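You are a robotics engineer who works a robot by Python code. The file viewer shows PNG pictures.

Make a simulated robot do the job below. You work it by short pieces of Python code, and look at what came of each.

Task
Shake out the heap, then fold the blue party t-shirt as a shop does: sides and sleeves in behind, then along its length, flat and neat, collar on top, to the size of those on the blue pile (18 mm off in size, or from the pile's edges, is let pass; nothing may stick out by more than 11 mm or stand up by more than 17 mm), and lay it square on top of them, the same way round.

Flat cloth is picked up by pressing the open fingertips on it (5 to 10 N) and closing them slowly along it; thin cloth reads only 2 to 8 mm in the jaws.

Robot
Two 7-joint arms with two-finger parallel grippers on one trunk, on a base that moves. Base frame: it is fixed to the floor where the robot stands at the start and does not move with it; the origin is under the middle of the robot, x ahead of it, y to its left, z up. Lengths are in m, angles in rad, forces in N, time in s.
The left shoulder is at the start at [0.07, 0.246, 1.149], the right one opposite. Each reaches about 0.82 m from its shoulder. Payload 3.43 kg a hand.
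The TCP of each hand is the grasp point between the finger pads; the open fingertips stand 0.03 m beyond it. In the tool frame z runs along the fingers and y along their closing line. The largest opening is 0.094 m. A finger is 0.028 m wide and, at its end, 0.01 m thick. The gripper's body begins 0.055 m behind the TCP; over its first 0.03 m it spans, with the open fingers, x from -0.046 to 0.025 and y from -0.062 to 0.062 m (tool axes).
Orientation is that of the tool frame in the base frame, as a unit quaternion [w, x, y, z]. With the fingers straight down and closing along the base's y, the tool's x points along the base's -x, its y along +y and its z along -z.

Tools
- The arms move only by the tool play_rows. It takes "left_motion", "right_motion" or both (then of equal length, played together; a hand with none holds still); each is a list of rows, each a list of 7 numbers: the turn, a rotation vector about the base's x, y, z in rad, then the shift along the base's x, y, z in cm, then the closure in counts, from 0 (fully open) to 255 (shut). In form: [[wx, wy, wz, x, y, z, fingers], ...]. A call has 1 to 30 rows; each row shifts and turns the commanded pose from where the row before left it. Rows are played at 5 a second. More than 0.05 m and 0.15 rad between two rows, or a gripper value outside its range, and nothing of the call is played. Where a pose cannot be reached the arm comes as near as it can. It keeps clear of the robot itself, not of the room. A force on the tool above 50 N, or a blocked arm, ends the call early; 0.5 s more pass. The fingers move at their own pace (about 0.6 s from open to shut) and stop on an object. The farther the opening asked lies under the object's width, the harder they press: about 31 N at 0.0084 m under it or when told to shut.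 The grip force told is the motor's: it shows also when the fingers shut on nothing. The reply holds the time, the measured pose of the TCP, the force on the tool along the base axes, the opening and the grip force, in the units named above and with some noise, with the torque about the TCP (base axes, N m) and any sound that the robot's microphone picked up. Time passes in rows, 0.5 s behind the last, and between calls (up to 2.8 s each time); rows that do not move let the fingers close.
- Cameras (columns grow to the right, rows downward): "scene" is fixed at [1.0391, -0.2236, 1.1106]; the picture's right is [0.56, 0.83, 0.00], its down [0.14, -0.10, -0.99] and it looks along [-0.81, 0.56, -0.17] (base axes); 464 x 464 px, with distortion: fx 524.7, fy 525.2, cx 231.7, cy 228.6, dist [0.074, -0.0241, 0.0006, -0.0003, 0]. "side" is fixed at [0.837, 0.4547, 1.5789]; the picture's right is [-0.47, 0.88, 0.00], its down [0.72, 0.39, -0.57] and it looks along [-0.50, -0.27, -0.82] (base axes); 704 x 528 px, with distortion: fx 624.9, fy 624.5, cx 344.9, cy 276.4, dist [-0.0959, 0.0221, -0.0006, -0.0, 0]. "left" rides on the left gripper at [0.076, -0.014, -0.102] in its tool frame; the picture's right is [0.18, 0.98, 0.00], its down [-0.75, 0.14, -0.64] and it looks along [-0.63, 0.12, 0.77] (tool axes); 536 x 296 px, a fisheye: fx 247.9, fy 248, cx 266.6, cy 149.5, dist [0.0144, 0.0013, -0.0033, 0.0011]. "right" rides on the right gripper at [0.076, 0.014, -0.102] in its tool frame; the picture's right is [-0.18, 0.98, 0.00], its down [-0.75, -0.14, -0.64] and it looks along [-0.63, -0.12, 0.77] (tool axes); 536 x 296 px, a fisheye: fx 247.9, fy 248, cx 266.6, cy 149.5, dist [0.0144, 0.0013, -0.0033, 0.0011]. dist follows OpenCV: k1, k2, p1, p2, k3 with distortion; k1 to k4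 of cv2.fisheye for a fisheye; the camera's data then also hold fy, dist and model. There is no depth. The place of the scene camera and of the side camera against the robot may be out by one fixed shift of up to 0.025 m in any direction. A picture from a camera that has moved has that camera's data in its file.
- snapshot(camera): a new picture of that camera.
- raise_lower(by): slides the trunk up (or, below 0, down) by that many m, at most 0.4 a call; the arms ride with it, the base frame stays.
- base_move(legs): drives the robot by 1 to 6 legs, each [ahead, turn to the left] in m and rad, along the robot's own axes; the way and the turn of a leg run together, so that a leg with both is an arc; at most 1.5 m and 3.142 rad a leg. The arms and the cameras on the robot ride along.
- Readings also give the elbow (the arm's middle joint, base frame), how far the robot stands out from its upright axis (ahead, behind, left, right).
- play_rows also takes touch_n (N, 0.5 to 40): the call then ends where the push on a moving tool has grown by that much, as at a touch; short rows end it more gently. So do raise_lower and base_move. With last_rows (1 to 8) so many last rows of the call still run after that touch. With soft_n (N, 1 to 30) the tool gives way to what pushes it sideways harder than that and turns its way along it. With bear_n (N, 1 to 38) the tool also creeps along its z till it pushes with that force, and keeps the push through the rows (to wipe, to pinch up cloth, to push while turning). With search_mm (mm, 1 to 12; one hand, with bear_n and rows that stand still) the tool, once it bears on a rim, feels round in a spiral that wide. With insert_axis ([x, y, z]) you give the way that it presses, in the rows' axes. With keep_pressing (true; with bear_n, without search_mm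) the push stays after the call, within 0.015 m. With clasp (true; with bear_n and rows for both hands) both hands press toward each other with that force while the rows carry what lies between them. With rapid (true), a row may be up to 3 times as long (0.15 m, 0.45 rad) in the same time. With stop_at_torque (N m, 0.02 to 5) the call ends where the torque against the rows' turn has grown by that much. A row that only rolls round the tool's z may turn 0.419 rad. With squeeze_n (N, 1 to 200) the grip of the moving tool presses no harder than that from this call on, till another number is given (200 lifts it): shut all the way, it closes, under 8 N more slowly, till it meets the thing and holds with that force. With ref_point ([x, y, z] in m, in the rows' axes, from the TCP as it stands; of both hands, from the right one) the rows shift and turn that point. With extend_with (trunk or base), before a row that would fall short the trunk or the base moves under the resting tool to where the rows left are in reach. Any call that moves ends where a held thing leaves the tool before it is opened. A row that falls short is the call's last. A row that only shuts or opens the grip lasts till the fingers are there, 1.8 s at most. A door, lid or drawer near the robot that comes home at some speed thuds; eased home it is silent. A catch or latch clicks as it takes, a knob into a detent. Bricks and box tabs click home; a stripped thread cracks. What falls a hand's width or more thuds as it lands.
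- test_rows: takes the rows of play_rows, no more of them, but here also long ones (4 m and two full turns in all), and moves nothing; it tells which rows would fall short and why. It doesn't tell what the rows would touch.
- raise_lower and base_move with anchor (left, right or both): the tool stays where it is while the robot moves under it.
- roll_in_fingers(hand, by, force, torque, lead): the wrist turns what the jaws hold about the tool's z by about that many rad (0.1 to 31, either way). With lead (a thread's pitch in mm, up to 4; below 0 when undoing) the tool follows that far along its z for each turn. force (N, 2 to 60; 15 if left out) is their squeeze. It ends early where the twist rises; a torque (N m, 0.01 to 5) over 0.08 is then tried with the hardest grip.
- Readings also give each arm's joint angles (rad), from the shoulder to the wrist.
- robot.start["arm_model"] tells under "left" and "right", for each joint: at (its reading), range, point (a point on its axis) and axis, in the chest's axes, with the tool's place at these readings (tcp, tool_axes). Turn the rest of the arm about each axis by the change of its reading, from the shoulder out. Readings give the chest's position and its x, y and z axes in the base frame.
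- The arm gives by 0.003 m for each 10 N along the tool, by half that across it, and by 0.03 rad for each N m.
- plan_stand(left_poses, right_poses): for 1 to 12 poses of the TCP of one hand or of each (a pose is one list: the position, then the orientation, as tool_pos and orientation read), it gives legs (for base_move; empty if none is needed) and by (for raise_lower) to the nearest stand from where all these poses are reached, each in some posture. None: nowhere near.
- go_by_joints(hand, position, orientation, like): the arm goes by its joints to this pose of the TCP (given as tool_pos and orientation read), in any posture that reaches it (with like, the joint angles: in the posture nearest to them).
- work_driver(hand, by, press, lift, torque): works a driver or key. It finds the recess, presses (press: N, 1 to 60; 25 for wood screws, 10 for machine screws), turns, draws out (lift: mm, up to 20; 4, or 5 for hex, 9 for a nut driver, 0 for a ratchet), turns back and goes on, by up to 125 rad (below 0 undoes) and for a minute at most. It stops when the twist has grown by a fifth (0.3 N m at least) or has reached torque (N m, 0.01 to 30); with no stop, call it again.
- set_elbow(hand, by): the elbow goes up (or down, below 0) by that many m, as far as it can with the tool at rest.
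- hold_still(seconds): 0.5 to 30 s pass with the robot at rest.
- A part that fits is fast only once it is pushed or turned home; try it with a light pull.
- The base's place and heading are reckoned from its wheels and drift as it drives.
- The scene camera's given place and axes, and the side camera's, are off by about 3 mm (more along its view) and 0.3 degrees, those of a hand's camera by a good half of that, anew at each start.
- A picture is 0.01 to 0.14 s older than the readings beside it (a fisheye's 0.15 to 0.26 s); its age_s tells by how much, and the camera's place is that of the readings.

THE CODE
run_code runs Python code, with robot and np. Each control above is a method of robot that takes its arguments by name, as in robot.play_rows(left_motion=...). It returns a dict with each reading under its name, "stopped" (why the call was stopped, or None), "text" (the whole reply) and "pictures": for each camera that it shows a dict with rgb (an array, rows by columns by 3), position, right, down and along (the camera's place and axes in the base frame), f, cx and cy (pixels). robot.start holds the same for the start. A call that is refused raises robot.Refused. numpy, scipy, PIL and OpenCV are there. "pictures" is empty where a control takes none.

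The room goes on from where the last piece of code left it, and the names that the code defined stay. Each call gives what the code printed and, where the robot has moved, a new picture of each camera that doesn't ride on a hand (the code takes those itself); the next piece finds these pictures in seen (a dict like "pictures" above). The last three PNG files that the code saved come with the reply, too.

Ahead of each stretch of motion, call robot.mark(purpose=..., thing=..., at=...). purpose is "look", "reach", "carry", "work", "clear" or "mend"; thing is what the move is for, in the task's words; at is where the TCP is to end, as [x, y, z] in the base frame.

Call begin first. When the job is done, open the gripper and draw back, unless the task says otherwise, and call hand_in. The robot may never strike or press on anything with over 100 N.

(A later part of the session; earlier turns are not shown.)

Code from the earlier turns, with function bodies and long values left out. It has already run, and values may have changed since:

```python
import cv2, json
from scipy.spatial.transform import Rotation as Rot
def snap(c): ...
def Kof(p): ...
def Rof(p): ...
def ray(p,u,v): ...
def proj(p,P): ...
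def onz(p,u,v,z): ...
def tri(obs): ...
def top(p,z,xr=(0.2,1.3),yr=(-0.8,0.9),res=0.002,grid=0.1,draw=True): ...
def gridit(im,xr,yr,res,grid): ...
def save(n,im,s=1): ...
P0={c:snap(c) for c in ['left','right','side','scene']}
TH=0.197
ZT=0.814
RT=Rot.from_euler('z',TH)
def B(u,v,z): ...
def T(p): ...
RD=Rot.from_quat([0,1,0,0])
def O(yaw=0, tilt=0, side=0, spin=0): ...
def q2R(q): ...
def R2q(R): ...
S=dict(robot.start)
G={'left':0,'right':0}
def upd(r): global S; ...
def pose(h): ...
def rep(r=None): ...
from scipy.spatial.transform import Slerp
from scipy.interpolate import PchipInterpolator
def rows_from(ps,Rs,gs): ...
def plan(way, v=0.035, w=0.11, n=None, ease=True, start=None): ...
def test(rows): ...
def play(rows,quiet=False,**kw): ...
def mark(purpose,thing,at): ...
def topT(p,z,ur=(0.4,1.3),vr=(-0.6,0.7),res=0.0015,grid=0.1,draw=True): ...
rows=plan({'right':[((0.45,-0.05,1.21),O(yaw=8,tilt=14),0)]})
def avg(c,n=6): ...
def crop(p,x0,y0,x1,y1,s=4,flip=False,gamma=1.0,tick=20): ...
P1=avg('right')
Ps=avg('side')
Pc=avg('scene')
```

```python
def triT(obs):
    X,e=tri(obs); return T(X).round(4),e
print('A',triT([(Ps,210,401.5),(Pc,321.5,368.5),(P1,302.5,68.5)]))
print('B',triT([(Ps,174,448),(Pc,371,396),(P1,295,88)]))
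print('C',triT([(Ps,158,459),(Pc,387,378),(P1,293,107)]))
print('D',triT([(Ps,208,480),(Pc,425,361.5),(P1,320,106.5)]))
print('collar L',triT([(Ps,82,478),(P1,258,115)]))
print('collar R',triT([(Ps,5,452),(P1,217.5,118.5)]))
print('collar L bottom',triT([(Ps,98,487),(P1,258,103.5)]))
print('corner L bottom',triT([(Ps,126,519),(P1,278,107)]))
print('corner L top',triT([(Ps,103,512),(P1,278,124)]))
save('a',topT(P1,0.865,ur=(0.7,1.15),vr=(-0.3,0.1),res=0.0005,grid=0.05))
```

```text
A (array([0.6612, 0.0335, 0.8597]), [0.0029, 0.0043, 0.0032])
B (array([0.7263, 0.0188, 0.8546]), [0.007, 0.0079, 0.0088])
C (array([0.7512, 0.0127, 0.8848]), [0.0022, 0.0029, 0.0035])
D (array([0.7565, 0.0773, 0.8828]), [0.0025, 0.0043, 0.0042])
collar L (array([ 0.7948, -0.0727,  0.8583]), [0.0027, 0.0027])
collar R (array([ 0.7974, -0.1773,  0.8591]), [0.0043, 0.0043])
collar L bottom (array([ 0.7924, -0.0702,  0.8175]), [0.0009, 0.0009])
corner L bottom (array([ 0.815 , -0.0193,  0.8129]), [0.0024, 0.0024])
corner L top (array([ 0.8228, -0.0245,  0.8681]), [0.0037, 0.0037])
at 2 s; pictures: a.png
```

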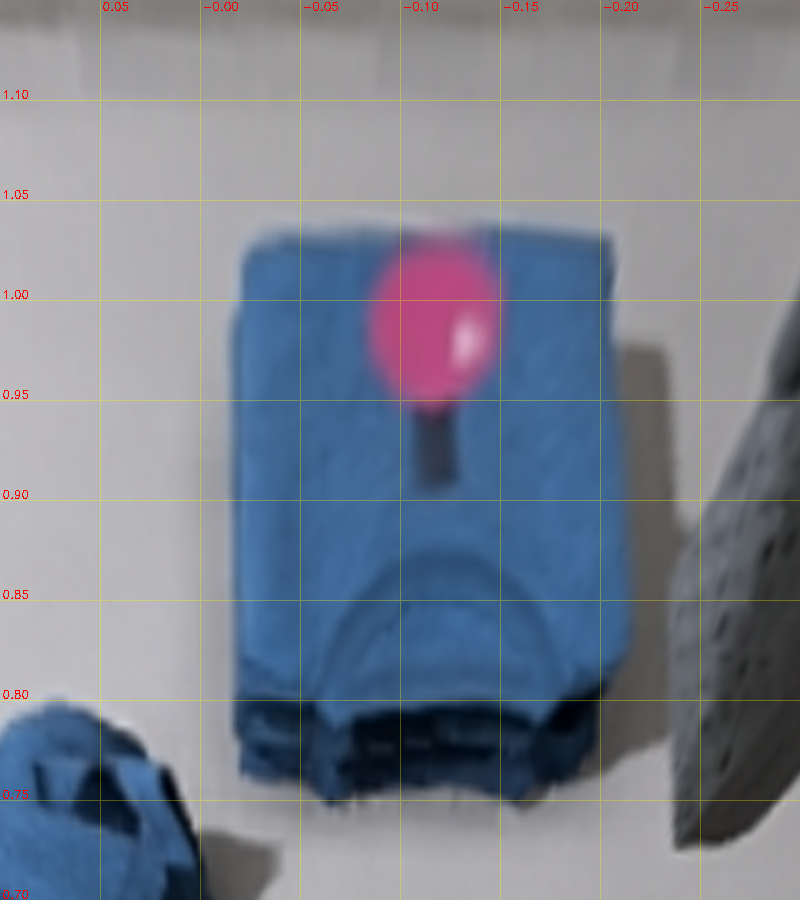

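```python
for z in [0,0.1,0.2,0.3,0.5]:
    print(z,T(onz(P0['right'],434,70,z)).round(2),T(onz(P0['right'],530,46,z)).round(2),T(onz(P0['left'],455,82,z)).round(2),T(onz(P0['left'],375,74,z)).round(2))
print(triT([(P0['right'],498,64),(P0['left'],401,91)]))
save('a',crop(P0['right'],200,0,536,170,4,True,0.6))
save('b',crop(P0['left'],300,0,536,150,5,True,0.6))
```

```text
0 [0.91 0.67 0.  ] [0.91 1.57 0.  ] [0.86 1.48 0.  ] [0.86 0.89 0.  ]
0.1 [0.85 0.61 0.1 ] [0.85 1.43 0.1 ] [0.82 1.38 0.1 ] [0.82 0.85 0.1 ]
0.2 [0.79 0.54 0.2 ] [0.79 1.29 0.2 ] [0.78 1.28 0.2 ] [0.78 0.8  0.2 ]
0.3 [0.73 0.48 0.3 ] [0.73 1.14 0.3 ] [0.74 1.19 0.3 ] [0.74 0.75 0.3 ]
0.5 [0.6  0.35 0.5 ] [0.61 0.86 0.5 ] [0.66 0.99 0.5 ] [0.66 0.65 0.5 ]
(array([0.819 , 0.9191, 0.2632]), [0.0102, 0.0102])
at 2 s; pictures: a.png, b.png
```

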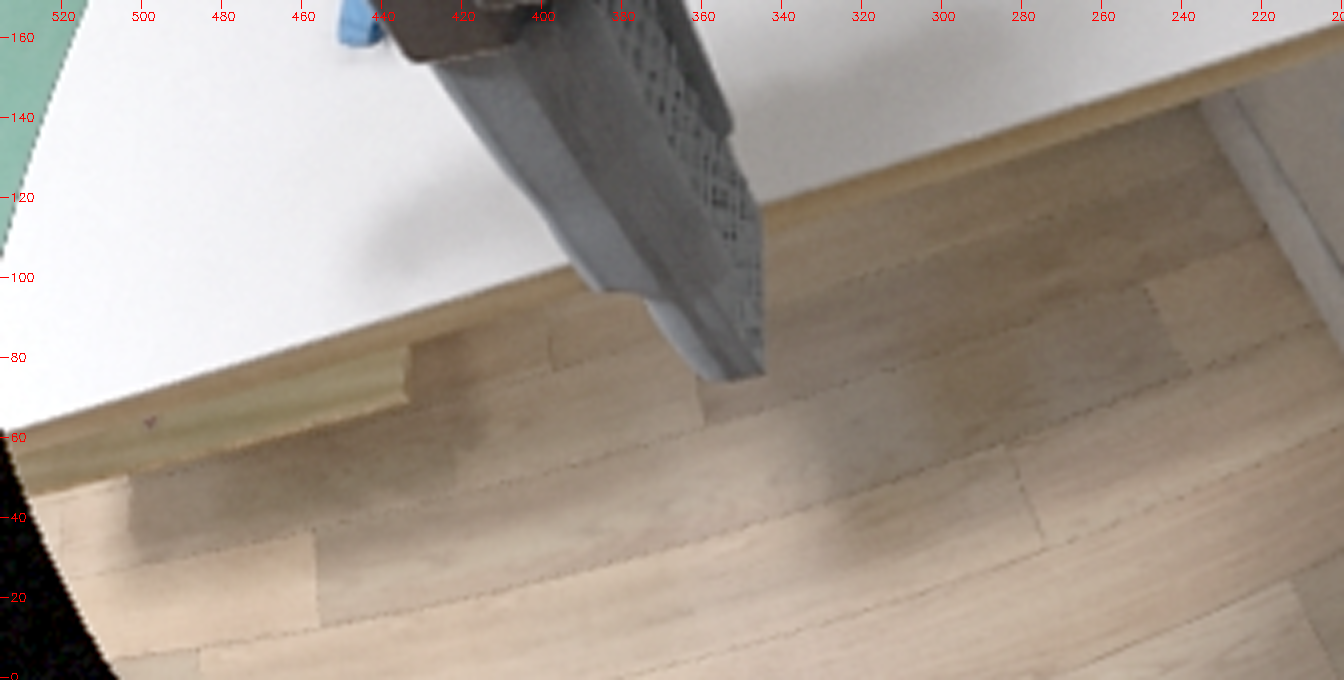

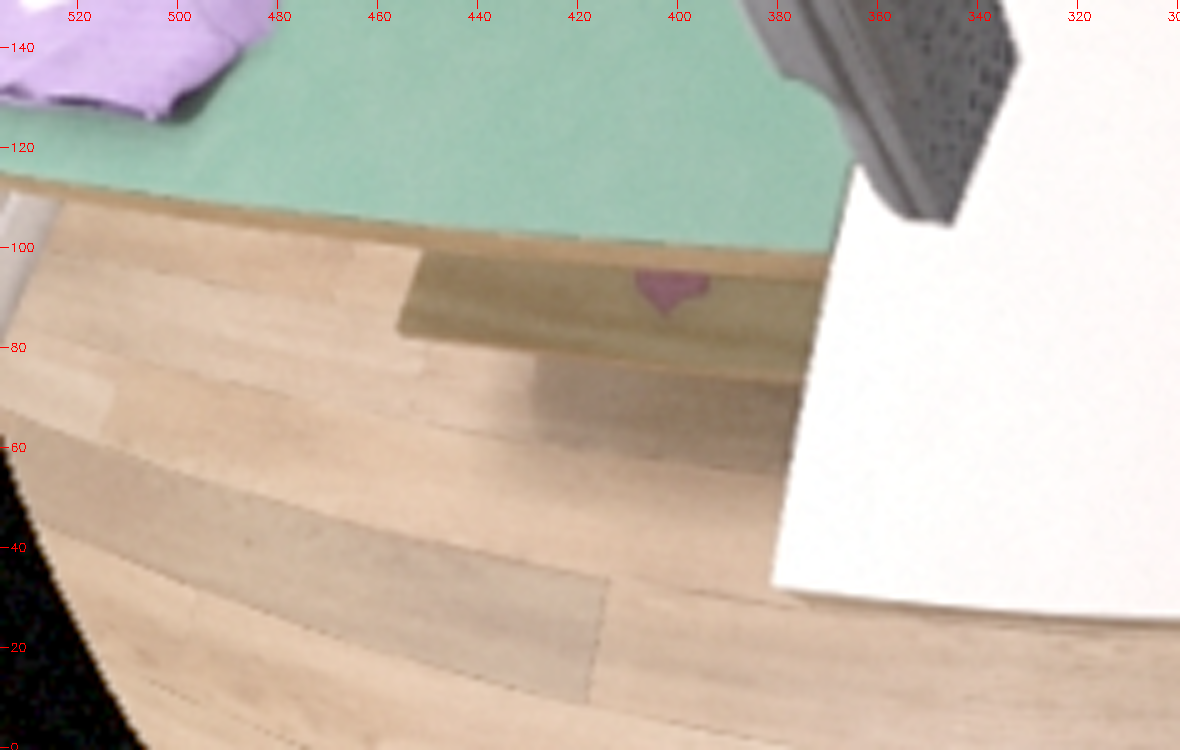

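```python
AM=robot.start['arm_model']
def fk(h,q,full=False):
    m=AM[h]; R=np.eye(3); t=np.zeros(3); pts=[];axs=[]
    for i in range(7):
        a=np.array(m['axis'][i]); a=a/np.linalg.norm(a); p=np.array(m['point'][i])
        pts.append(R@p+t); axs.append(R@a)
        Ri=Rot.from_rotvec(a*(q[i]-m['at'][i])).as_matrix()
        t=R@(p-Ri@p)+t; R=R@Ri
    P=R@np.array(m['tcp'])+t; M=R@np.array(m['tool_axes']).T
    return (P,M,np.array(pts),np.array(axs)) if full else (P,M)
def chest(): return np.array(S['chest position']), np.array(S['chest axes']).T
def stand(u,v,hd,z): return np.array([*B(u,v,0)[:2],z]), Rot.from_euler('z',TH+np.radians(hd)).as_matrix()
def ik(h,p,R,q0,ch=None,it=150):
    c,C=ch or chest(); pt=C.T@(p-c); Rt=C.T@R.as_matrix(); q=np.array(q0,float); rg=np.array(AM[h]['range']); lo=rg[:,0]+0.03; hi=rg[:,1]-0.03
    for k in range(it):
        P,M,pts,axs=fk(h,q,True); e=np.r_[pt-P,0.3*Rot.from_matrix(Rt@M.T).as_rotvec()]
        if np.linalg.norm(e)<3e-4: break
        J=np.vstack([np.cross(axs,P-pts).T,0.3*axs.T])
        free=np.ones(7)
        for _ in range(3):
            Jf=J*free; dq=Jf.T@np.linalg.solve(Jf@Jf.T+4e-4*np.eye(6),e)
            bad=((q<=lo+1e-6)&(dq<0))|((q>=hi-1e-6)&(dq>0))
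            if not bad.any(): break
            free[bad]=0
        dq*=min(1,0.25/max(np.abs(dq).max(),1e-9)); q=np.clip(q+dq,lo,hi)
    return q,np.linalg.norm(e),T(C@pts[3]+c)
for h in ['left','right']:
    P,M=fk(h,S[h+'_joint angles']); c,C=chest(); print(C@P+c,S[h+'_tool_pos'])
def scan(h,Tp,tilt=0,side=0,ch=None,yaws=range(-180,180,30),seed=None):
    out=[]
    for y in yaws:
        R=O(tilt=tilt,side=side,spin=-y); res=[]
        for sg in (1,-1):
            best=None
            for q5 in (-1.8,0,1.8):
                for q7 in (-2,0,2):
                    q,e,el=ik(h,B(*Tp),R,[2.2,0.9,1.3,1.6,q5,sg*1.8,q7],ch,60)
                    if e<1e-3 and q[5]*sg>0 and el[2]>0.95: best=q;break
                if best is not None: break
            res.append(None if best is None else best[[4,5,6]].round(1).tolist())
        print(h,y,res)
ch=stand(0.25,0.15,0,1.149)
scan('right',(0.75,0.0,0.85),ch=ch); scan('left',(0.75,0.35,0.85),ch=ch)
```

```text
[0.39314783 0.39470974 1.09168871] [0.3932, 0.3947, 1.0911]
[0.45115436 0.03836022 1.20991455] [0.4512, 0.0385, 1.2101]
right -180 [[-0.1, 2.4, -0.2], [-1.2, -1.5, -1.7]]
right -150 [[0.1, 2.3, -0.5], [-1.2, -1.5, -2.2]]
right -120 [[0.4, 2.1, -0.8], [-1.2, -1.5, -2.7]]
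right -90 [[0.6, 1.9, -1.2], [-1.0, -1.2, 2.9]]
right -60 [[0.8, 1.7, -1.6], [-1.1, -1.3, 2.5]]
right -30 [[1.0, 1.6, -2.1], [-1.1, -1.4, 2.0]]
right 0 [[1.1, 1.5, -2.6], [-1.2, -1.5, 1.5]]
right 30 [[-0.1, 2.4, 2.5], [-1.1, -1.3, 0.8]]
right 60 [[-0.1, 2.4, 1.9], [-1.1, -1.4, 0.4]]
right 90 [[0.1, 2.3, 1.6], [-1.1, -1.4, -0.1]]
right 120 [[0.0, 2.3, 1.0], [-1.2, -1.5, -0.6]]
right 150 [[-0.1, 2.4, 0.4], [-1.2, -1.5, -1.1]]
left -180 [[-2.7, 0.7, -0.5], [-1.2, -1.5, -1.8]]
left -150 [[-2.7, 0.7, -0.0], [-1.2, -1.5, -1.2]]
left -120 [[-2.7, 0.7, 0.5], [-1.2, -1.5, -0.7]]
left -90 [[-2.7, 0.7, 1.0], [-1.2, -1.4, -0.2]]
left -60 [[-2.7, 0.7, 1.6], [-1.1, -1.4, 0.3]]
left -30 [[-2.7, 0.7, 2.1], [-1.1, -1.3, 0.8]]
left 0 [[1.1, 1.5, -2.6], [-1.2, -1.5, 1.4]]
left 30 [[1.0, 1.6, -2.2], [-1.2, -1.4, 1.9]]
left 60 [[-2.7, 0.7, -2.6], [-1.1, -1.4, 2.4]]
left 90 [[-2.7, 0.7, -2.1], [-1.1, -1.3, 2.9]]
left 120 [[-2.7, 0.7, -1.6], [-1.2, -1.4, -2.8]]
left 150 [[-2.7, 0.7, -1.1], [-1.2, -1.5, -2.3]]
at 2 s; pictures: none, as the robot has not moved
```

```python
def baseT():
    x,y,a=S['robot x, y, heading']; t=T([x,y,0]); return t[0],t[1],a-TH
u0,v0,a0=baseT(); tu,tv=0.24,0.15
d=np.hypot(tu-u0,tv-v0); b=np.arctan2(tv-v0,tu-u0)
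# turn, then one arc that ends square to the table
legs=[[0,float(b-a0+0.25)],[float(d*0.25/np.sin(0.25)),-0.5],[0,float(-(b-0.25))]]
print(legs)
mark('reach','heap (blue party t-shirt)',(0.69,0.19,1.21))
r=upd(robot.base_move(legs=legs)); rep(r); print(baseT())
P2=avg('right'); P3=avg('left'); save('a',topT(P2,ZT)); save('b',topT(P3,ZT))
```

```text
[[0, 1.0084469211219953], [0.28954795982897774, -0.5], [0, -0.31044692112199523]]
left T [0.6403 0.543  1.0912] z [ 0.  0. -1.] y [0.01 1.   0.  ] F [-0.  -0.2 -0.7] gap 0.094 gf 0.0 elb [0.36 0.68 1.17] q [ 2.22  1.52  1.3   2.04 -0.43 -2.44  1.48]
right T [0.6966 0.1868 1.2099] z [ 0.23  0.08 -0.97] y [-0.32  0.95 -0.  ] F [ 0.1 -0.   0.7] gap 0.094 gf 0.0 elb [ 0.51 -0.13  1.36] q [ 2.4   0.22  1.34  1.51  1.64  1.76 -2.8 ]
chest [0.245 0.15  1.149] base [0.2086, 0.1947, 0.189] t 8.6
(np.float64(0.24267358384295978), np.float64(0.15010523543439105), -0.008000000000000007)
at 9 s; pictures: scene, side, a.png, b.png
```

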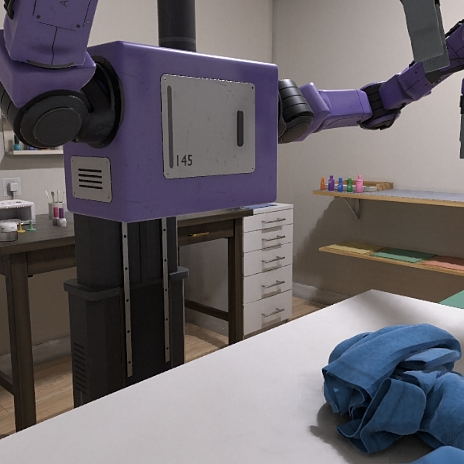

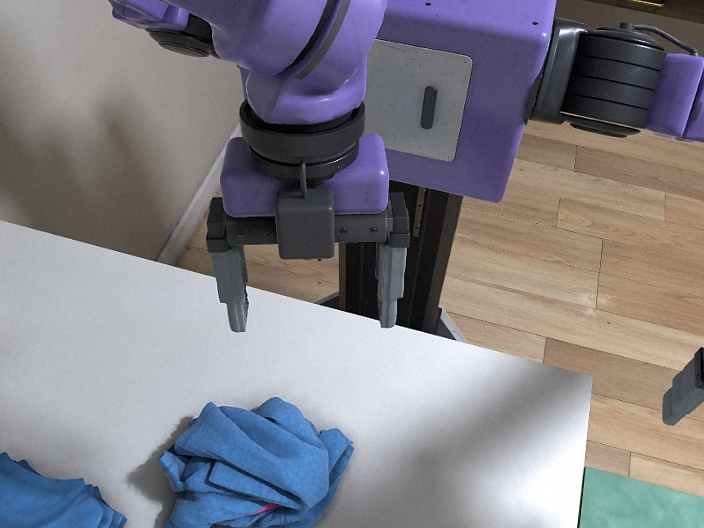

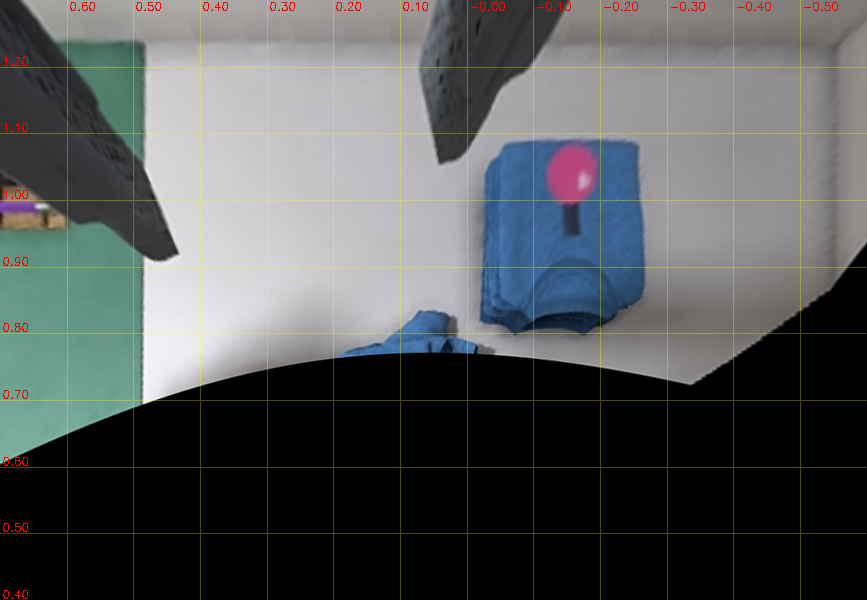

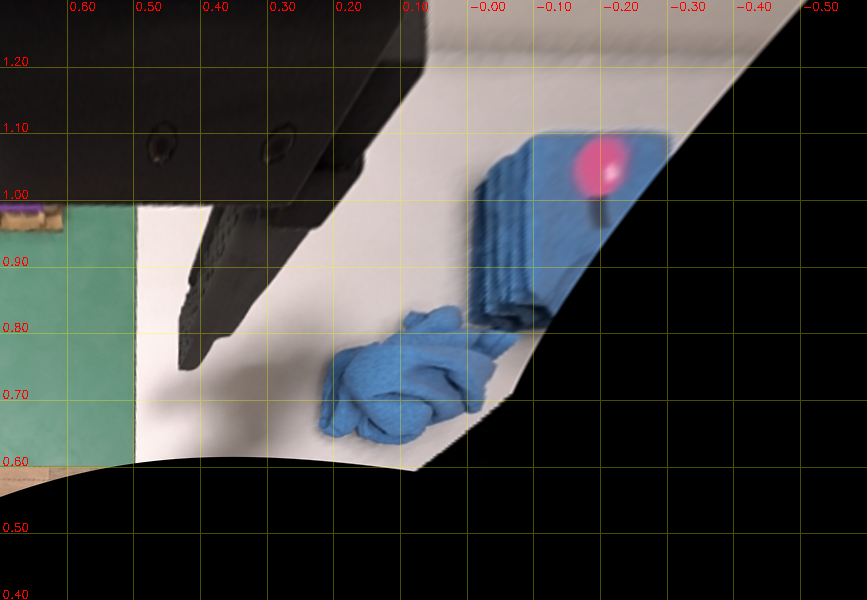

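```python
def around(p,Tp,half=60,s=6,gamma=0.8,hy=None):
    uv=proj(p,B(*Tp)); H,W=p['rgb'].shape[:2]; hy=hy or half
    x0=int(max(0,min(W-2*half,uv[0]-half))); y0=int(max(0,min(H-2*hy,uv[1]-hy)))
    return crop(p,x0,y0,min(W,x0+2*half),min(H,y0+2*hy),s,p['model']=='fisheye',gamma,tick=10)
save('a',around(P2,(0.92,-0.11,0.85),60,8))
save('b',around(P3,(0.82,0.0,0.85),75,7))
save('c',topT(P2,0.865,ur=(0.7,1.15),vr=(-0.3,0.1),res=0.0005,grid=0.05))
```

```text
at 9 s; pictures: a.png, b.png, c.png
```

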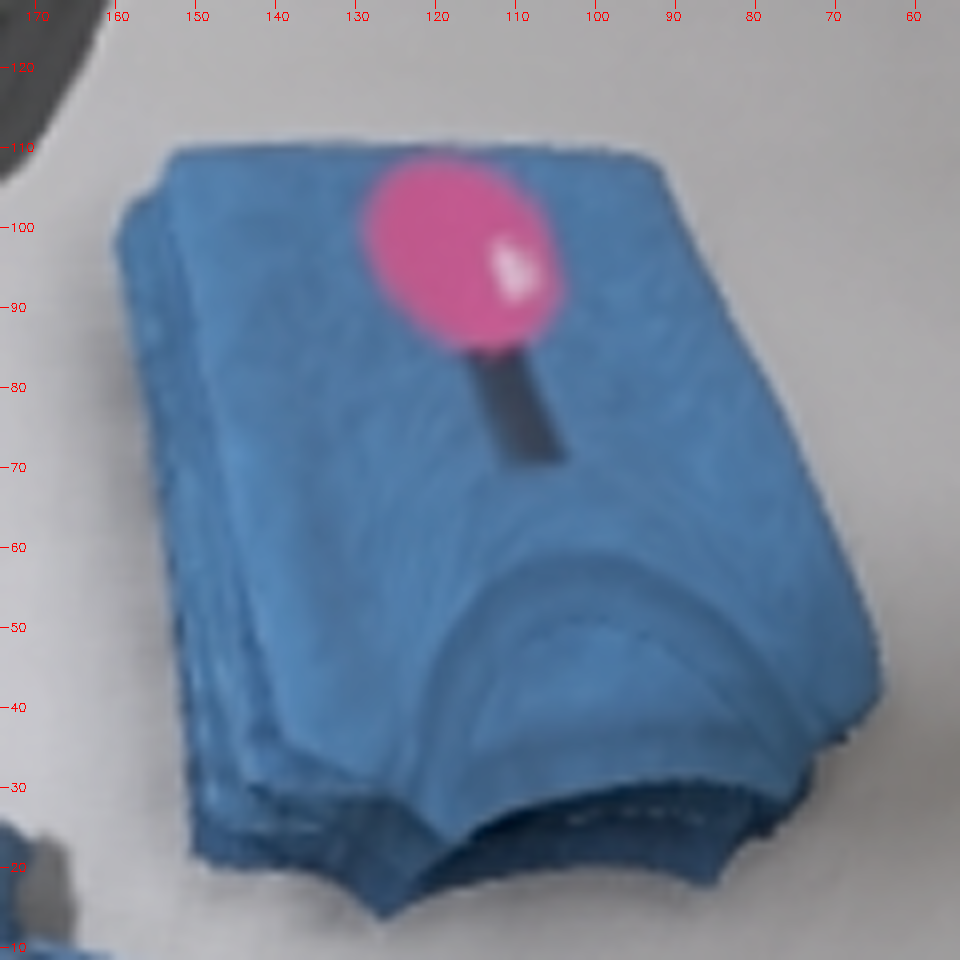

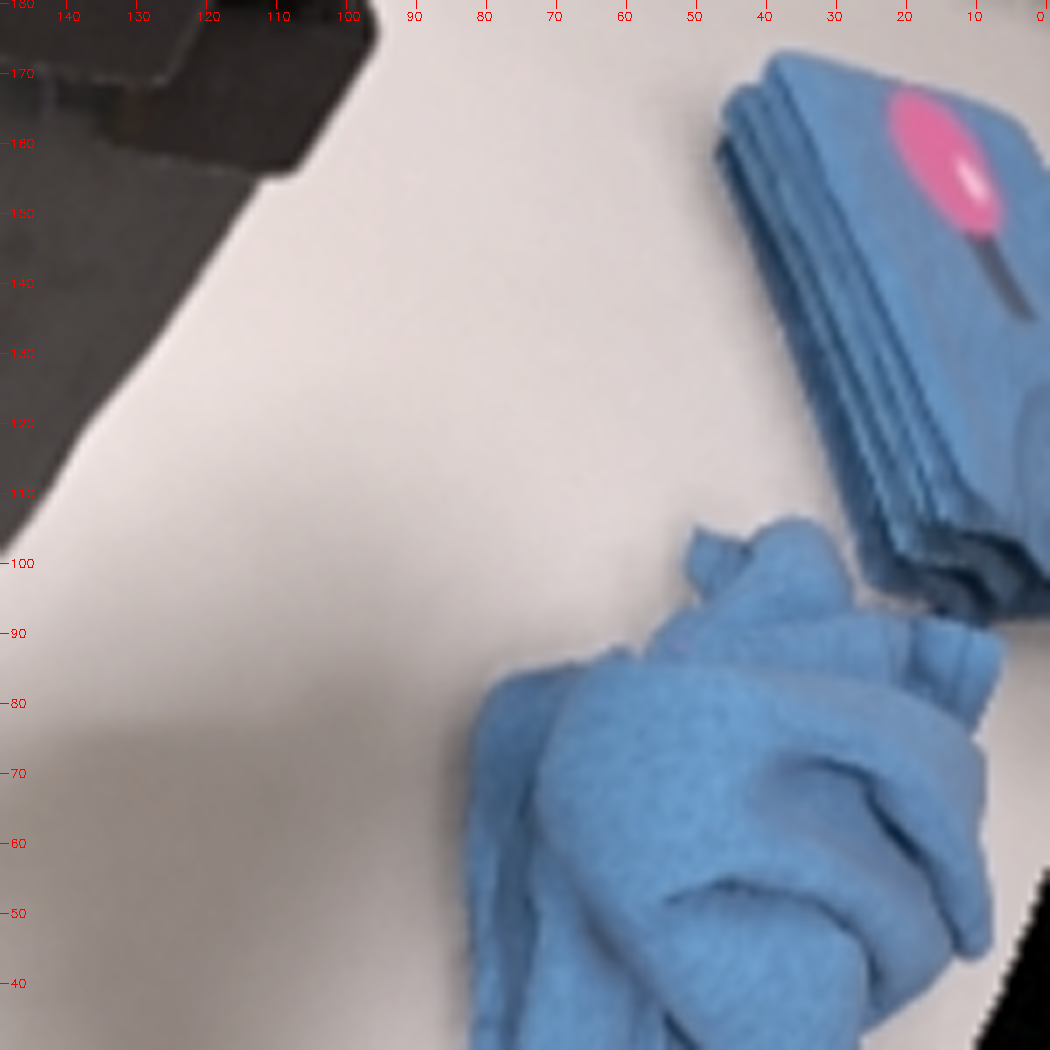

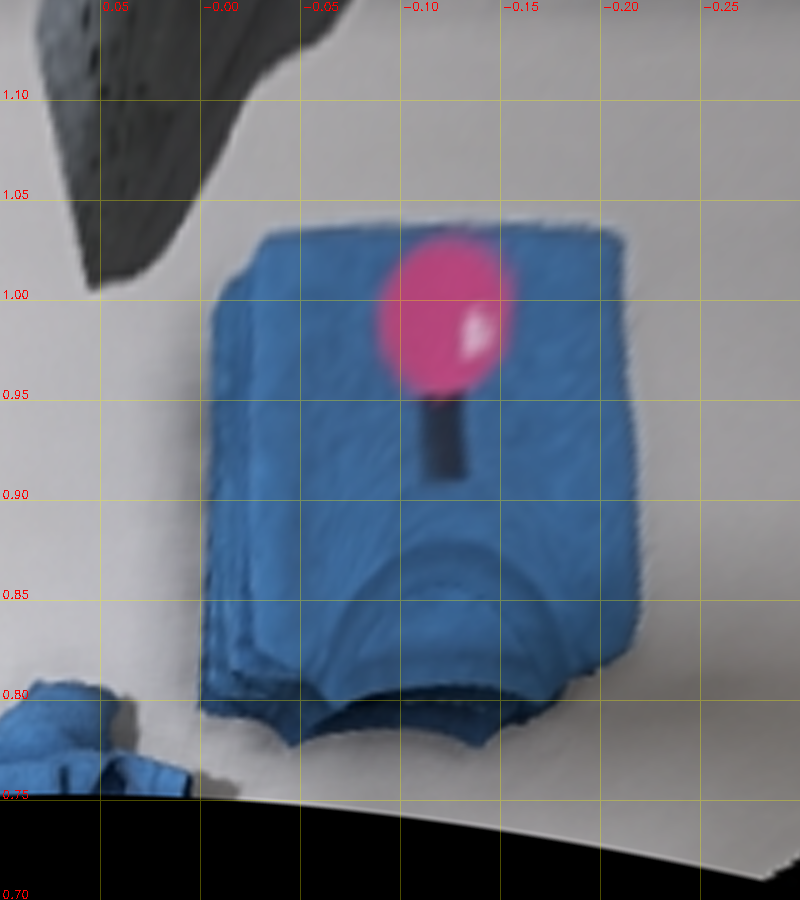

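```python
tgt=(0.715,0.02,1.0)
rows=plan({'right':[(tgt,O(yaw=5,tilt=0),0)]})
print(test(rows))
mark('reach','hem corner of the blue party t-shirt',tgt)
play(rows)
P4=avg('right'); save('a',crop(P4,120,0,420,200,4,True,0.8))
```

```text
every row is in reach
left T [0.6399 0.5434 1.0911] z [ 0.  0. -1.] y [0.01 1.   0.  ] F [ 0.3 -0.2 -0.4] gap 0.094 gf 0.0 elb [0.36 0.68 1.17] q [ 2.22  1.52  1.3   2.04 -0.43 -2.44  1.48]
right T [0.7152 0.0207 1.0005] z [ 0. -0. -1.] y [-0.09  1.   -0.  ] F [ 0.4 -0.1  0.3] gap 0.094 gf 0.1 elb [ 0.53 -0.25  1.27] q [ 2.14  0.63  1.04  1.87  1.51  1.54 -2.62]
chest [0.245 0.151 1.149] base [0.2086, 0.1947, 0.189] t 11.0
TEXT: right joints allow a turn about the tool's z of: [5.585, -0.349]
at 11 s; pictures: scene, side, a.png
```

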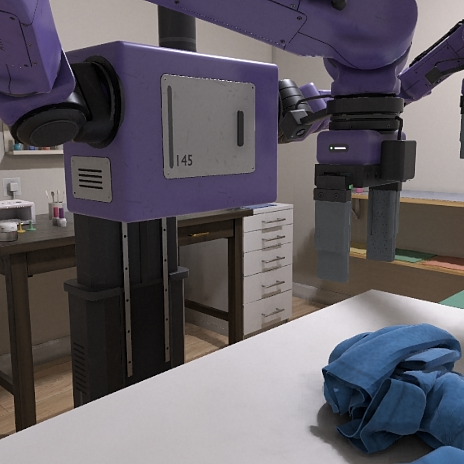

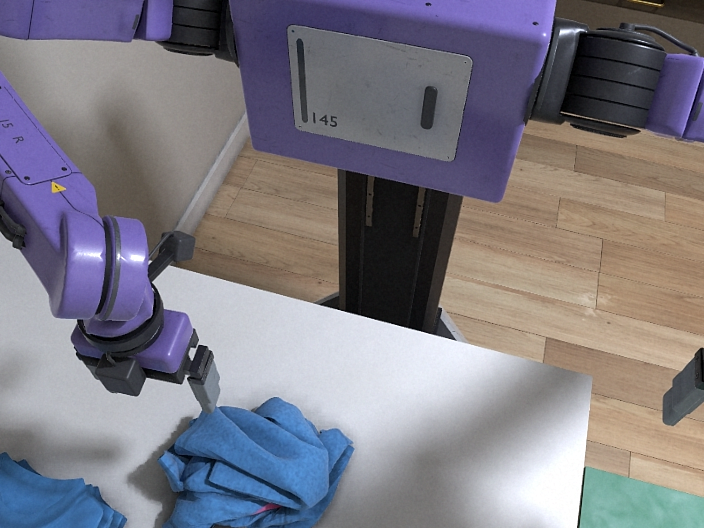

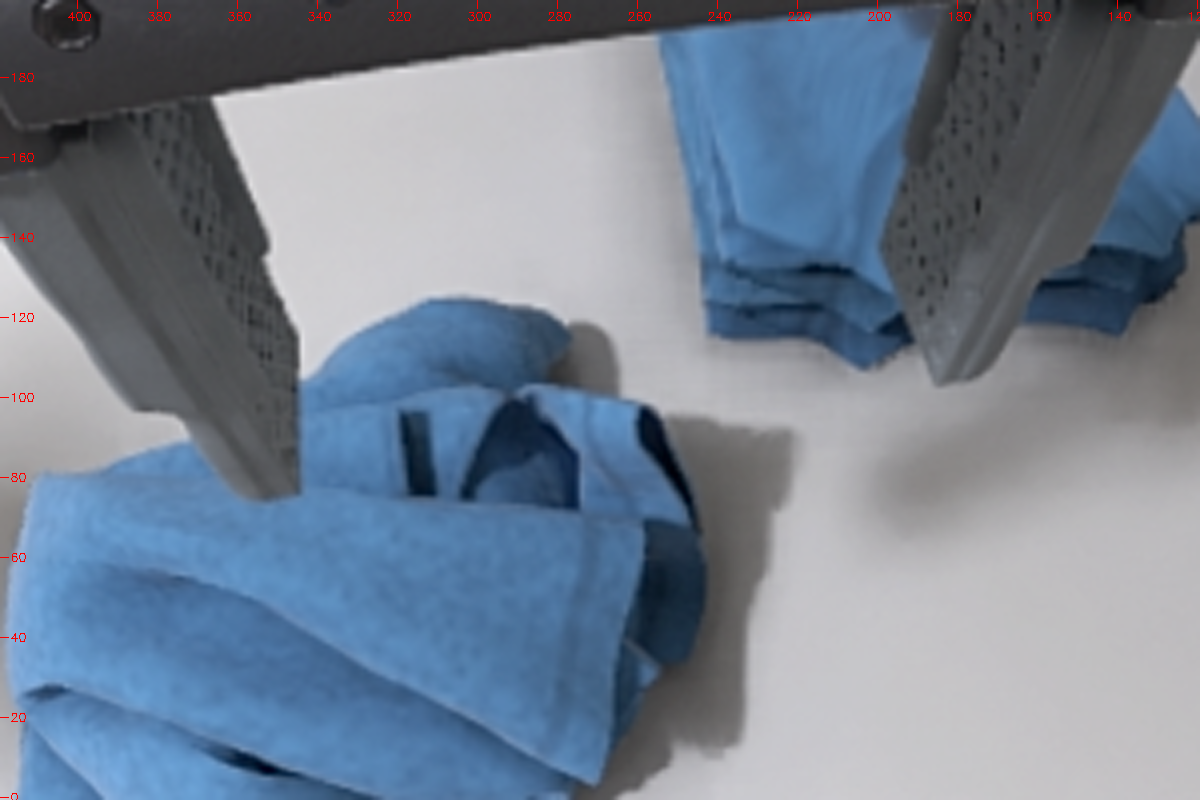

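```python
Ps=avg('side'); Pc=avg('scene')
save('a',crop(P4,230,0,330,130,8,True,0.8,10))
save('b',crop(Ps,140,390,260,528,8,False,0.8,10))
print('C',triT([(Ps,158,459),(Pc,387,378),(P4,259,97)]))
print('C2',triT([(Ps,177,489),(Pc,420,387),(P4,288,102)]))
print('A',triT([(Ps,210,401.5),(Pc,321.5,368.5),(P4,270,4)]))
print('A',triT([(Ps,210,401.5),(Pc,321.5,368.5)]),triT([(Pc,321.5,368.5),(P4,270,4)]))
print('B',triT([(Ps,175,450),(P4,258,69)]))
print('low',triT([(Pc,337,428),(P4,248,34)]))
# finger tips in fixed cameras, as a check of their offsets
p,R=pose('right')
for sy in (1,-1):
    tip=p+R.apply([0,sy*0.052,0.03]); print(proj(Ps,tip).round(1),proj(Pc,tip).round(1),proj(P4,tip).round(1))
```

```text
C (array([0.7524, 0.0115, 0.887 ]), [0.0005, 0.0015, 0.0019])
C2 (array([0.7714, 0.0413, 0.8723]), [0.0032, 0.003, 0.0042])
A (array([0.6647, 0.0313, 0.8633]), [0.0032, 0.0027, 0.0021])
A (array([0.6638, 0.033 , 0.8627]), [0.0026, 0.0026]) (array([0.6666, 0.0302, 0.863 ]), [0.0015, 0.0015])
B (array([0.731 , 0.013 , 0.8589]), [0.0025, 0.0025])
low (array([0.7043, 0.0029, 0.8211]), [0.0023, 0.0023])
[208.  412.7] [381.2 272.5] [347.9  96.9]
[116.1 392.4] [332.7 294.7] [187.8 122.5]
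at 11 s; pictures: a.png, b.png
```

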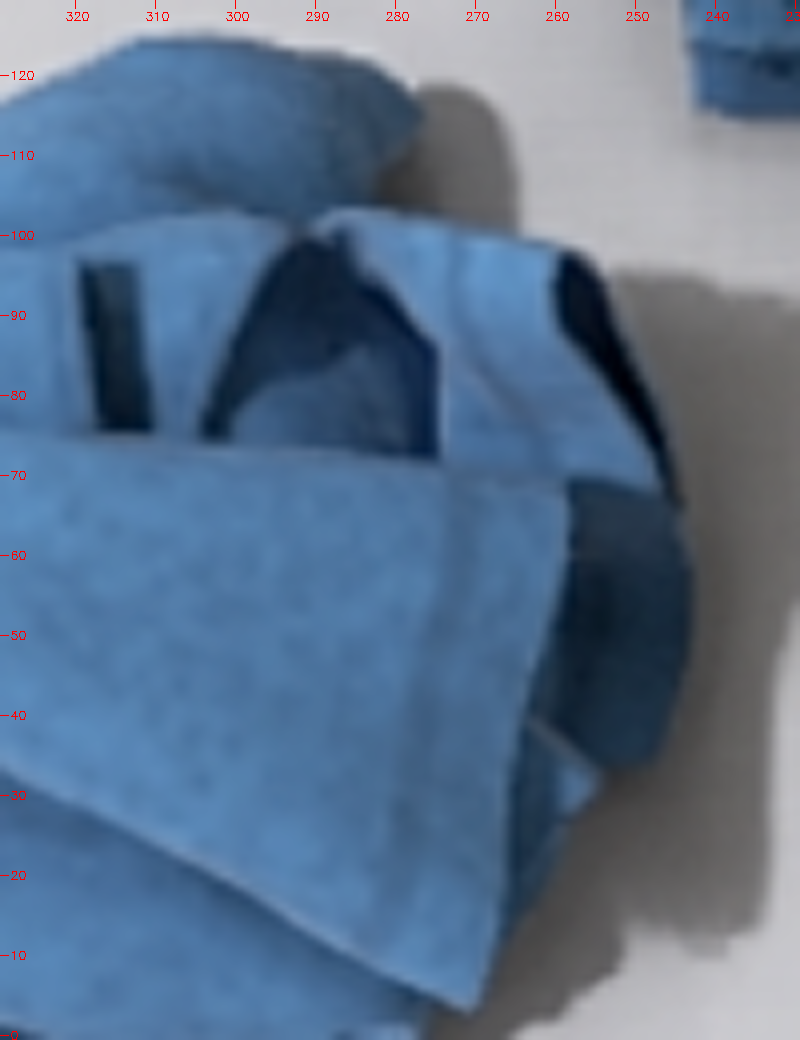

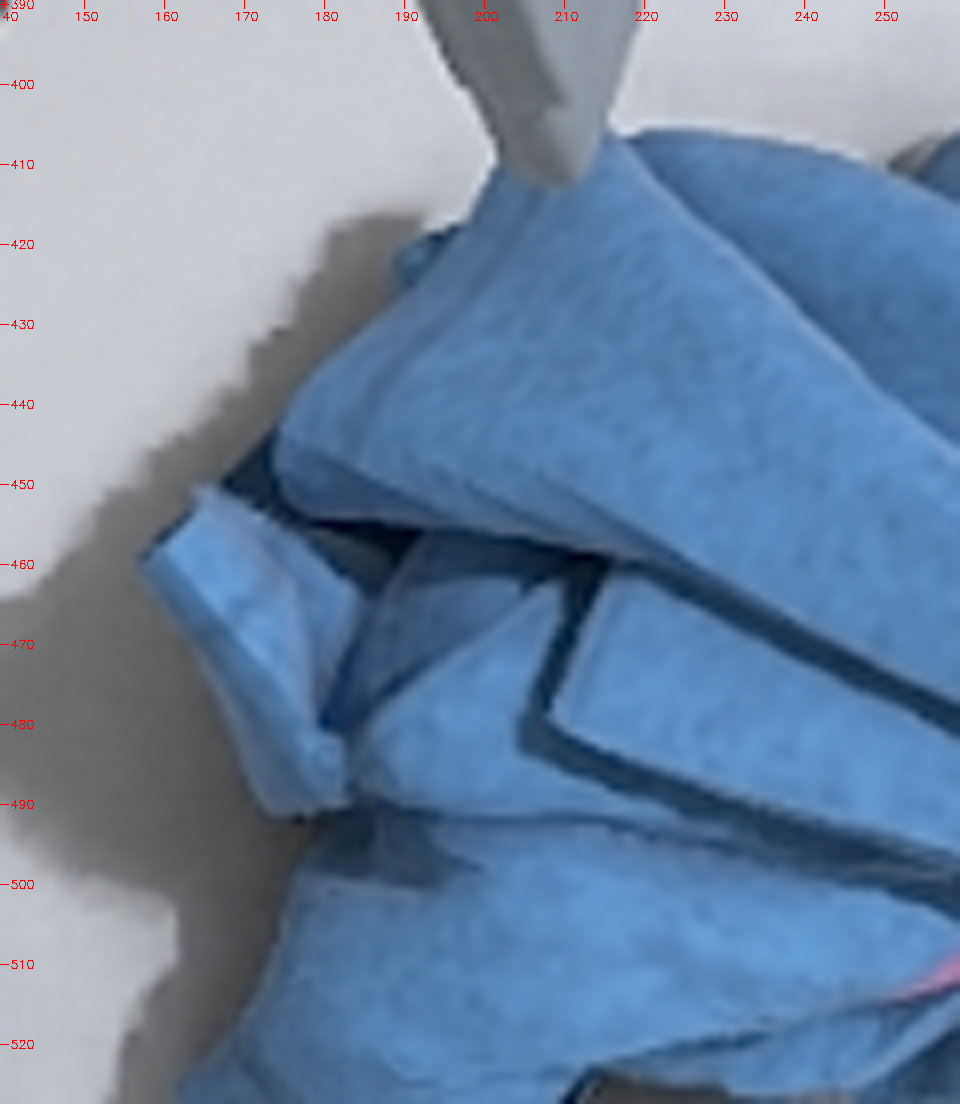

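```python
def fingerbox(h,gap=None):
    p,R=pose(h); gap=S[h+'_finger_gap'] if gap is None else gap; out=[]
    for sy in (1,-1):
        for z in (0.03,0.0):
            out.append([p+R.apply([x,sy*(gap/2+y),z]) for x,y in [(-.014,0),(.014,0),(.014,.01),(-.014,.01),(-.014,0)]])
    return np.array(out)
def overlay(p,lines,x0,y0,x1,y1,s=5,gamma=0.8,col=(255,0,0)):
    flip=p['model']=='fisheye'
    im=crop(p,x0,y0,x1,y1,s,flip,gamma,10); H,W=im.shape[:2]
    for L in lines:
        uv=(proj(p,np.array(L))-[x0,y0]+0.5)*s
        if flip: uv=np.array([W-1,H-1])-uv
        cv2.polylines(im,[uv.round().astype(np.int32)],False,col,1)
    return im
fb=fingerbox('right')
save('a',overlay(Pc,fb,290,180,430,320,6))
save('b',overlay(Ps,fb,140,320,260,440,7))
save('c',overlay(P4,fb,150,50,400,190,5))
```

```text
at 11 s; pictures: a.png, b.png, c.png
```

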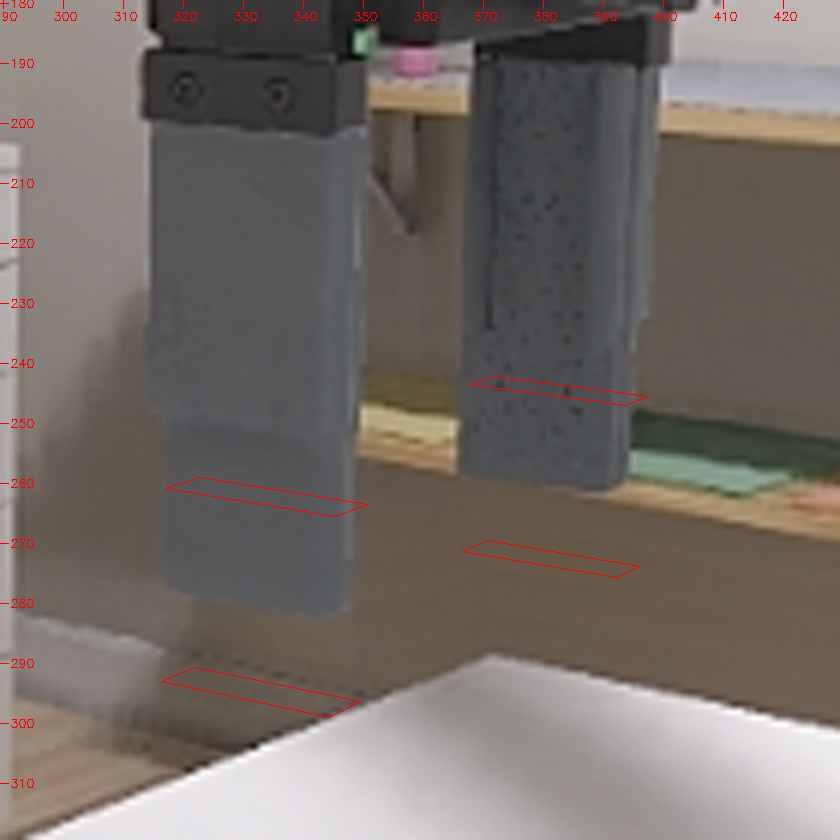

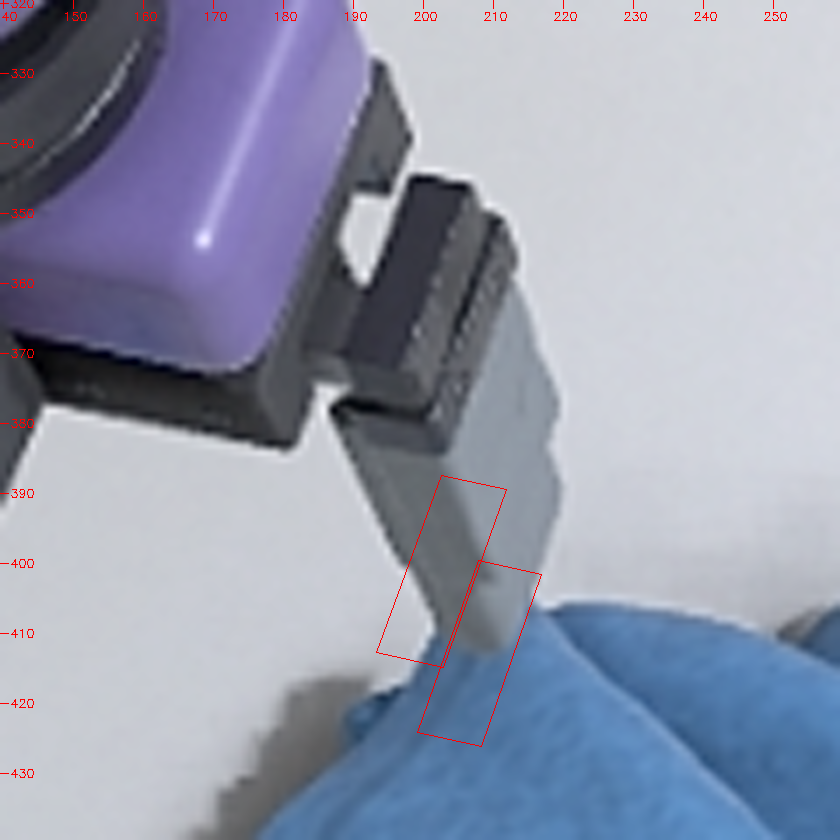

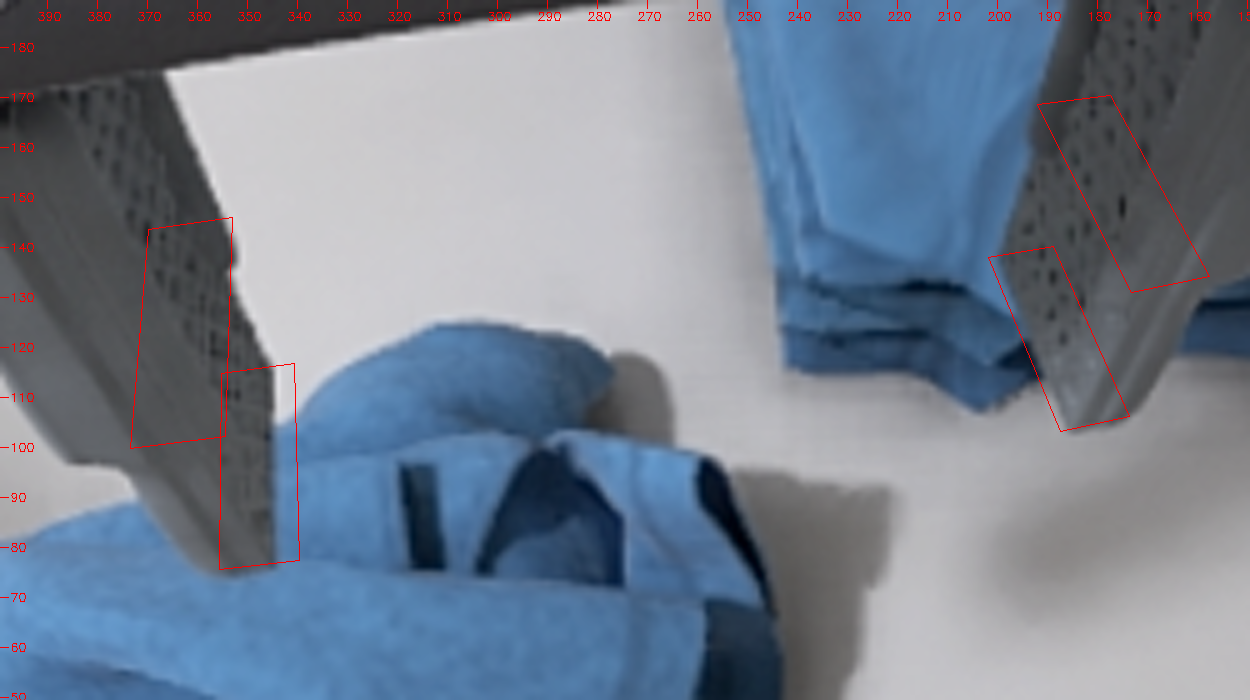

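```python
print('collar L bottom',triT([(P1,258,103.5),(P2,126.3,13.5),(P4,203.5,107.5)]))
print('corner L bottom',triT([(P1,278,107),(P2,150,21.5),(P4,242,115)]))
print('collar L top',triT([(P1,258,115),(P2,118,23)]))
print('C',triT([(P1,293,107),(P4,257,98),(P3,7,88)]))
from scipy.optimize import least_squares
p,R=pose('right')
OBS=[('scene',p+R.apply([-0.013,0.049,0.03]),(393,261.3)),('scene',p+R.apply([0.014,0.047,0.03]),(366,258)),('scene',p+R.apply([0.013,-0.057,0.03]),(317,278)),('scene',p+R.apply([-0.013,-0.057,0.03]),(345,281.7)),
     ('side',p+R.apply([-0.014,0.052,0.03]),(207.5,412.7))]
def shifted(p,d):
    q=dict(p); q['position']=np.array(p['position'])+d; return q
def res(d): return np.concatenate([proj(shifted({'scene':Pc,'side':Ps}[c],d),X)-uv for c,X,uv in OBS])
sol=least_squares(res,np.zeros(3)); print(sol.x.round(4),res(sol.x).round(1))
SH=sol.x
a,b=shifted(Ps,SH),shifted(Pc,SH)
print('table corner',triT([(a,592,376),(b,373.5,289.5)]))
print('C',triT([(a,158,459),(b,387,378),(P4,259,97)]))
print('C2',triT([(a,177,489),(b,420,387),(P4,288,102)]))
print('B',triT([(a,175,450),(P4,258,69)]))
print('collar L bottom',triT([(a,98,487),(P4,203.5,107.5),(P2,126.3,13.5)]))
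```

```text
collar L bottom (array([ 0.7962, -0.0713,  0.8147]), [0.0022, 0.0015, 0.0019])
corner L bottom (array([ 0.8179, -0.0202,  0.8109]), [0.0037, 0.0031, 0.003])
collar L top (array([ 0.7989, -0.0717,  0.8545]), [0.0018, 0.0018])
C (array([0.7614, 0.0111, 0.8688]), [0.0038, 0.0044, 0.0011])
[ 0.0056 -0.0046 -0.0134] [-1.8 -0.5 -0.1 -0.5  0.  -1.1 -2.3  0.   0.5  5. ]
table corner (array([0.4688, 0.4922, 0.8004]), [0.0045, 0.0045])
C (array([0.7575, 0.0079, 0.8743]), [0.0014, 0.0004, 0.0015])
C2 (array([0.7766, 0.0383, 0.8599]), [0.0031, 0.0014, 0.0025])
B (array([0.7358, 0.0105, 0.849 ]), [0.0006, 0.0006])
collar L bottom (array([ 0.7986, -0.0737,  0.8109]), [0.0005, 0.0009, 0.0009])
at 11 s; pictures: none, as the robot has not moved
```

```python
_snap=snap
def snap(c):
    p=robot.snapshot(camera=c)['pictures'][c]
    return shifted(p,SH) if c in('side','scene') else p
ZT=0.802
def ZY(z,y):
    z=np.array(z,float); z/=np.linalg.norm(z); y=np.array(y,float); y-=z*(y@z); y/=np.linalg.norm(y)
    return RT*Rot.from_matrix(np.array([np.cross(y,z),y,z]).T)
def follow(h,rows,ch=None,q0=None,p0=None,verbose=True):
    q=np.array(S[h+'_joint angles'] if q0 is None else q0,float); p,R=pose(h) if p0 is None else p0; worst=0
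    for r in rows:
        p=p+np.array(r[3:6])/100; R=Rot.from_rotvec(r[:3])*R; q,e,el=ik(h,p,R,q,ch); worst=max(worst,e)
    if verbose: print(h,'err %.4f'%worst,'q',q.round(2),'elbow',el.round(2))
    return q,(p,R)
zt_=np.array([-0.03,0.46,-0.89]); n_=np.array([-0.71,0.61,0.34]); C_=np.array([0.7575,0.008,0.874])
for sg in (1,-1):
    R=ZY(zt_,sg*n_); g=C_-0.003*n_
    rows=plan({'right':[(g-0.06*zt_,R,170),(g,R,170)]})
    print(sg,len(rows['right']),test(rows)); follow('right',rows['right'])
```

```text
1 11 right hand would fall short: row 4, 5, 6, 7, 8, 9 (row 4: joint 7 at its end (1 is at the shoulder); short by 0.005 m and 0.035 rad; another posture of the arm reaches the last pose; with extend_with the robot looks for a place from which the rows are in reach)
right err 0.1059 q [ 2.08  0.74  0.66  1.92  1.64  0.61 -2.97] elbow [ 0.51 -0.3   1.2 ]
-1 26 every row is in reach
right err 0.0003 q [ 1.75  0.79  1.04  1.67  1.84  1.02 -0.5 ] elbow [ 0.53 -0.29  1.17]
at 11 s; pictures: scene, side
```

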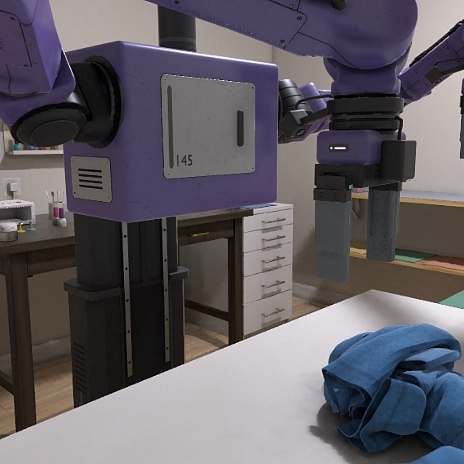

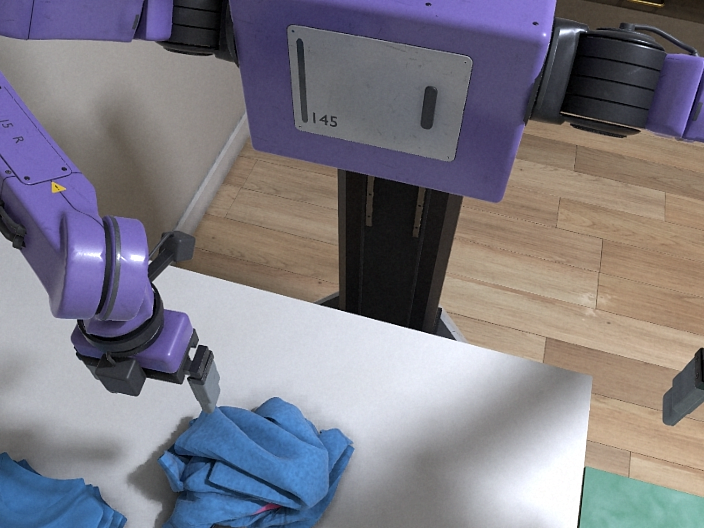

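```python
def cnt(gap): return int(round(255*(1-gap/0.094)))
Rg=ZY(zt_,-n_); g=C_-0.003*n_
rows=plan({'right':[(g-0.055*zt_,Rg,cnt(0.032))]},w=0.135)
mark('reach','hem corner of the blue party t-shirt',g)
play(rows)
P5=avg('right'); Pc=avg('scene'); Ps=avg('side')
def fingerbox_at(Tp,R,gap):
    p=B(*Tp); out=[]
    for sy in (1,-1):
        for z in (0.03,0.0):
            out.append([p+R.apply([x,sy*(gap/2+y),z]) for x,y in [(-.014,0),(.014,0),(.014,.01),(-.014,.01),(-.014,0)]])
    return out
fb=fingerbox_at(g,Rg,0.032)+list(fingerbox('right'))
save('a',overlay(P5,fb,150,0,400,190,5)); save('b',overlay(Pc,fb,300,280,464,464,5))
```

```text
left T [0.64   0.5433 1.091 ] z [ 0.  0. -1.] y [0.01 1.   0.  ] F [ 0.3 -0.2 -0.5] gap 0.094 gf 0.0 elb [0.36 0.68 1.17] q [ 2.22  1.52  1.3   2.04 -0.43 -2.44  1.48]
right T [ 0.7608 -0.0189  0.9221] z [-0.03  0.46 -0.89] y [ 0.71 -0.61 -0.34] F [0.  0.1 1.3] gap 0.0335 gf 0.1 elb [ 0.51 -0.3   1.19] q [ 1.84  0.89  1.07  1.71  1.83  1.16 -0.56]
chest [0.245 0.151 1.149] base [0.2086, 0.1947, 0.189] t 15.6
TEXT: right joints allow a turn about the tool's z of: [4.014, -2.443]
at 16 s; pictures: scene, side, a.png, b.png
```

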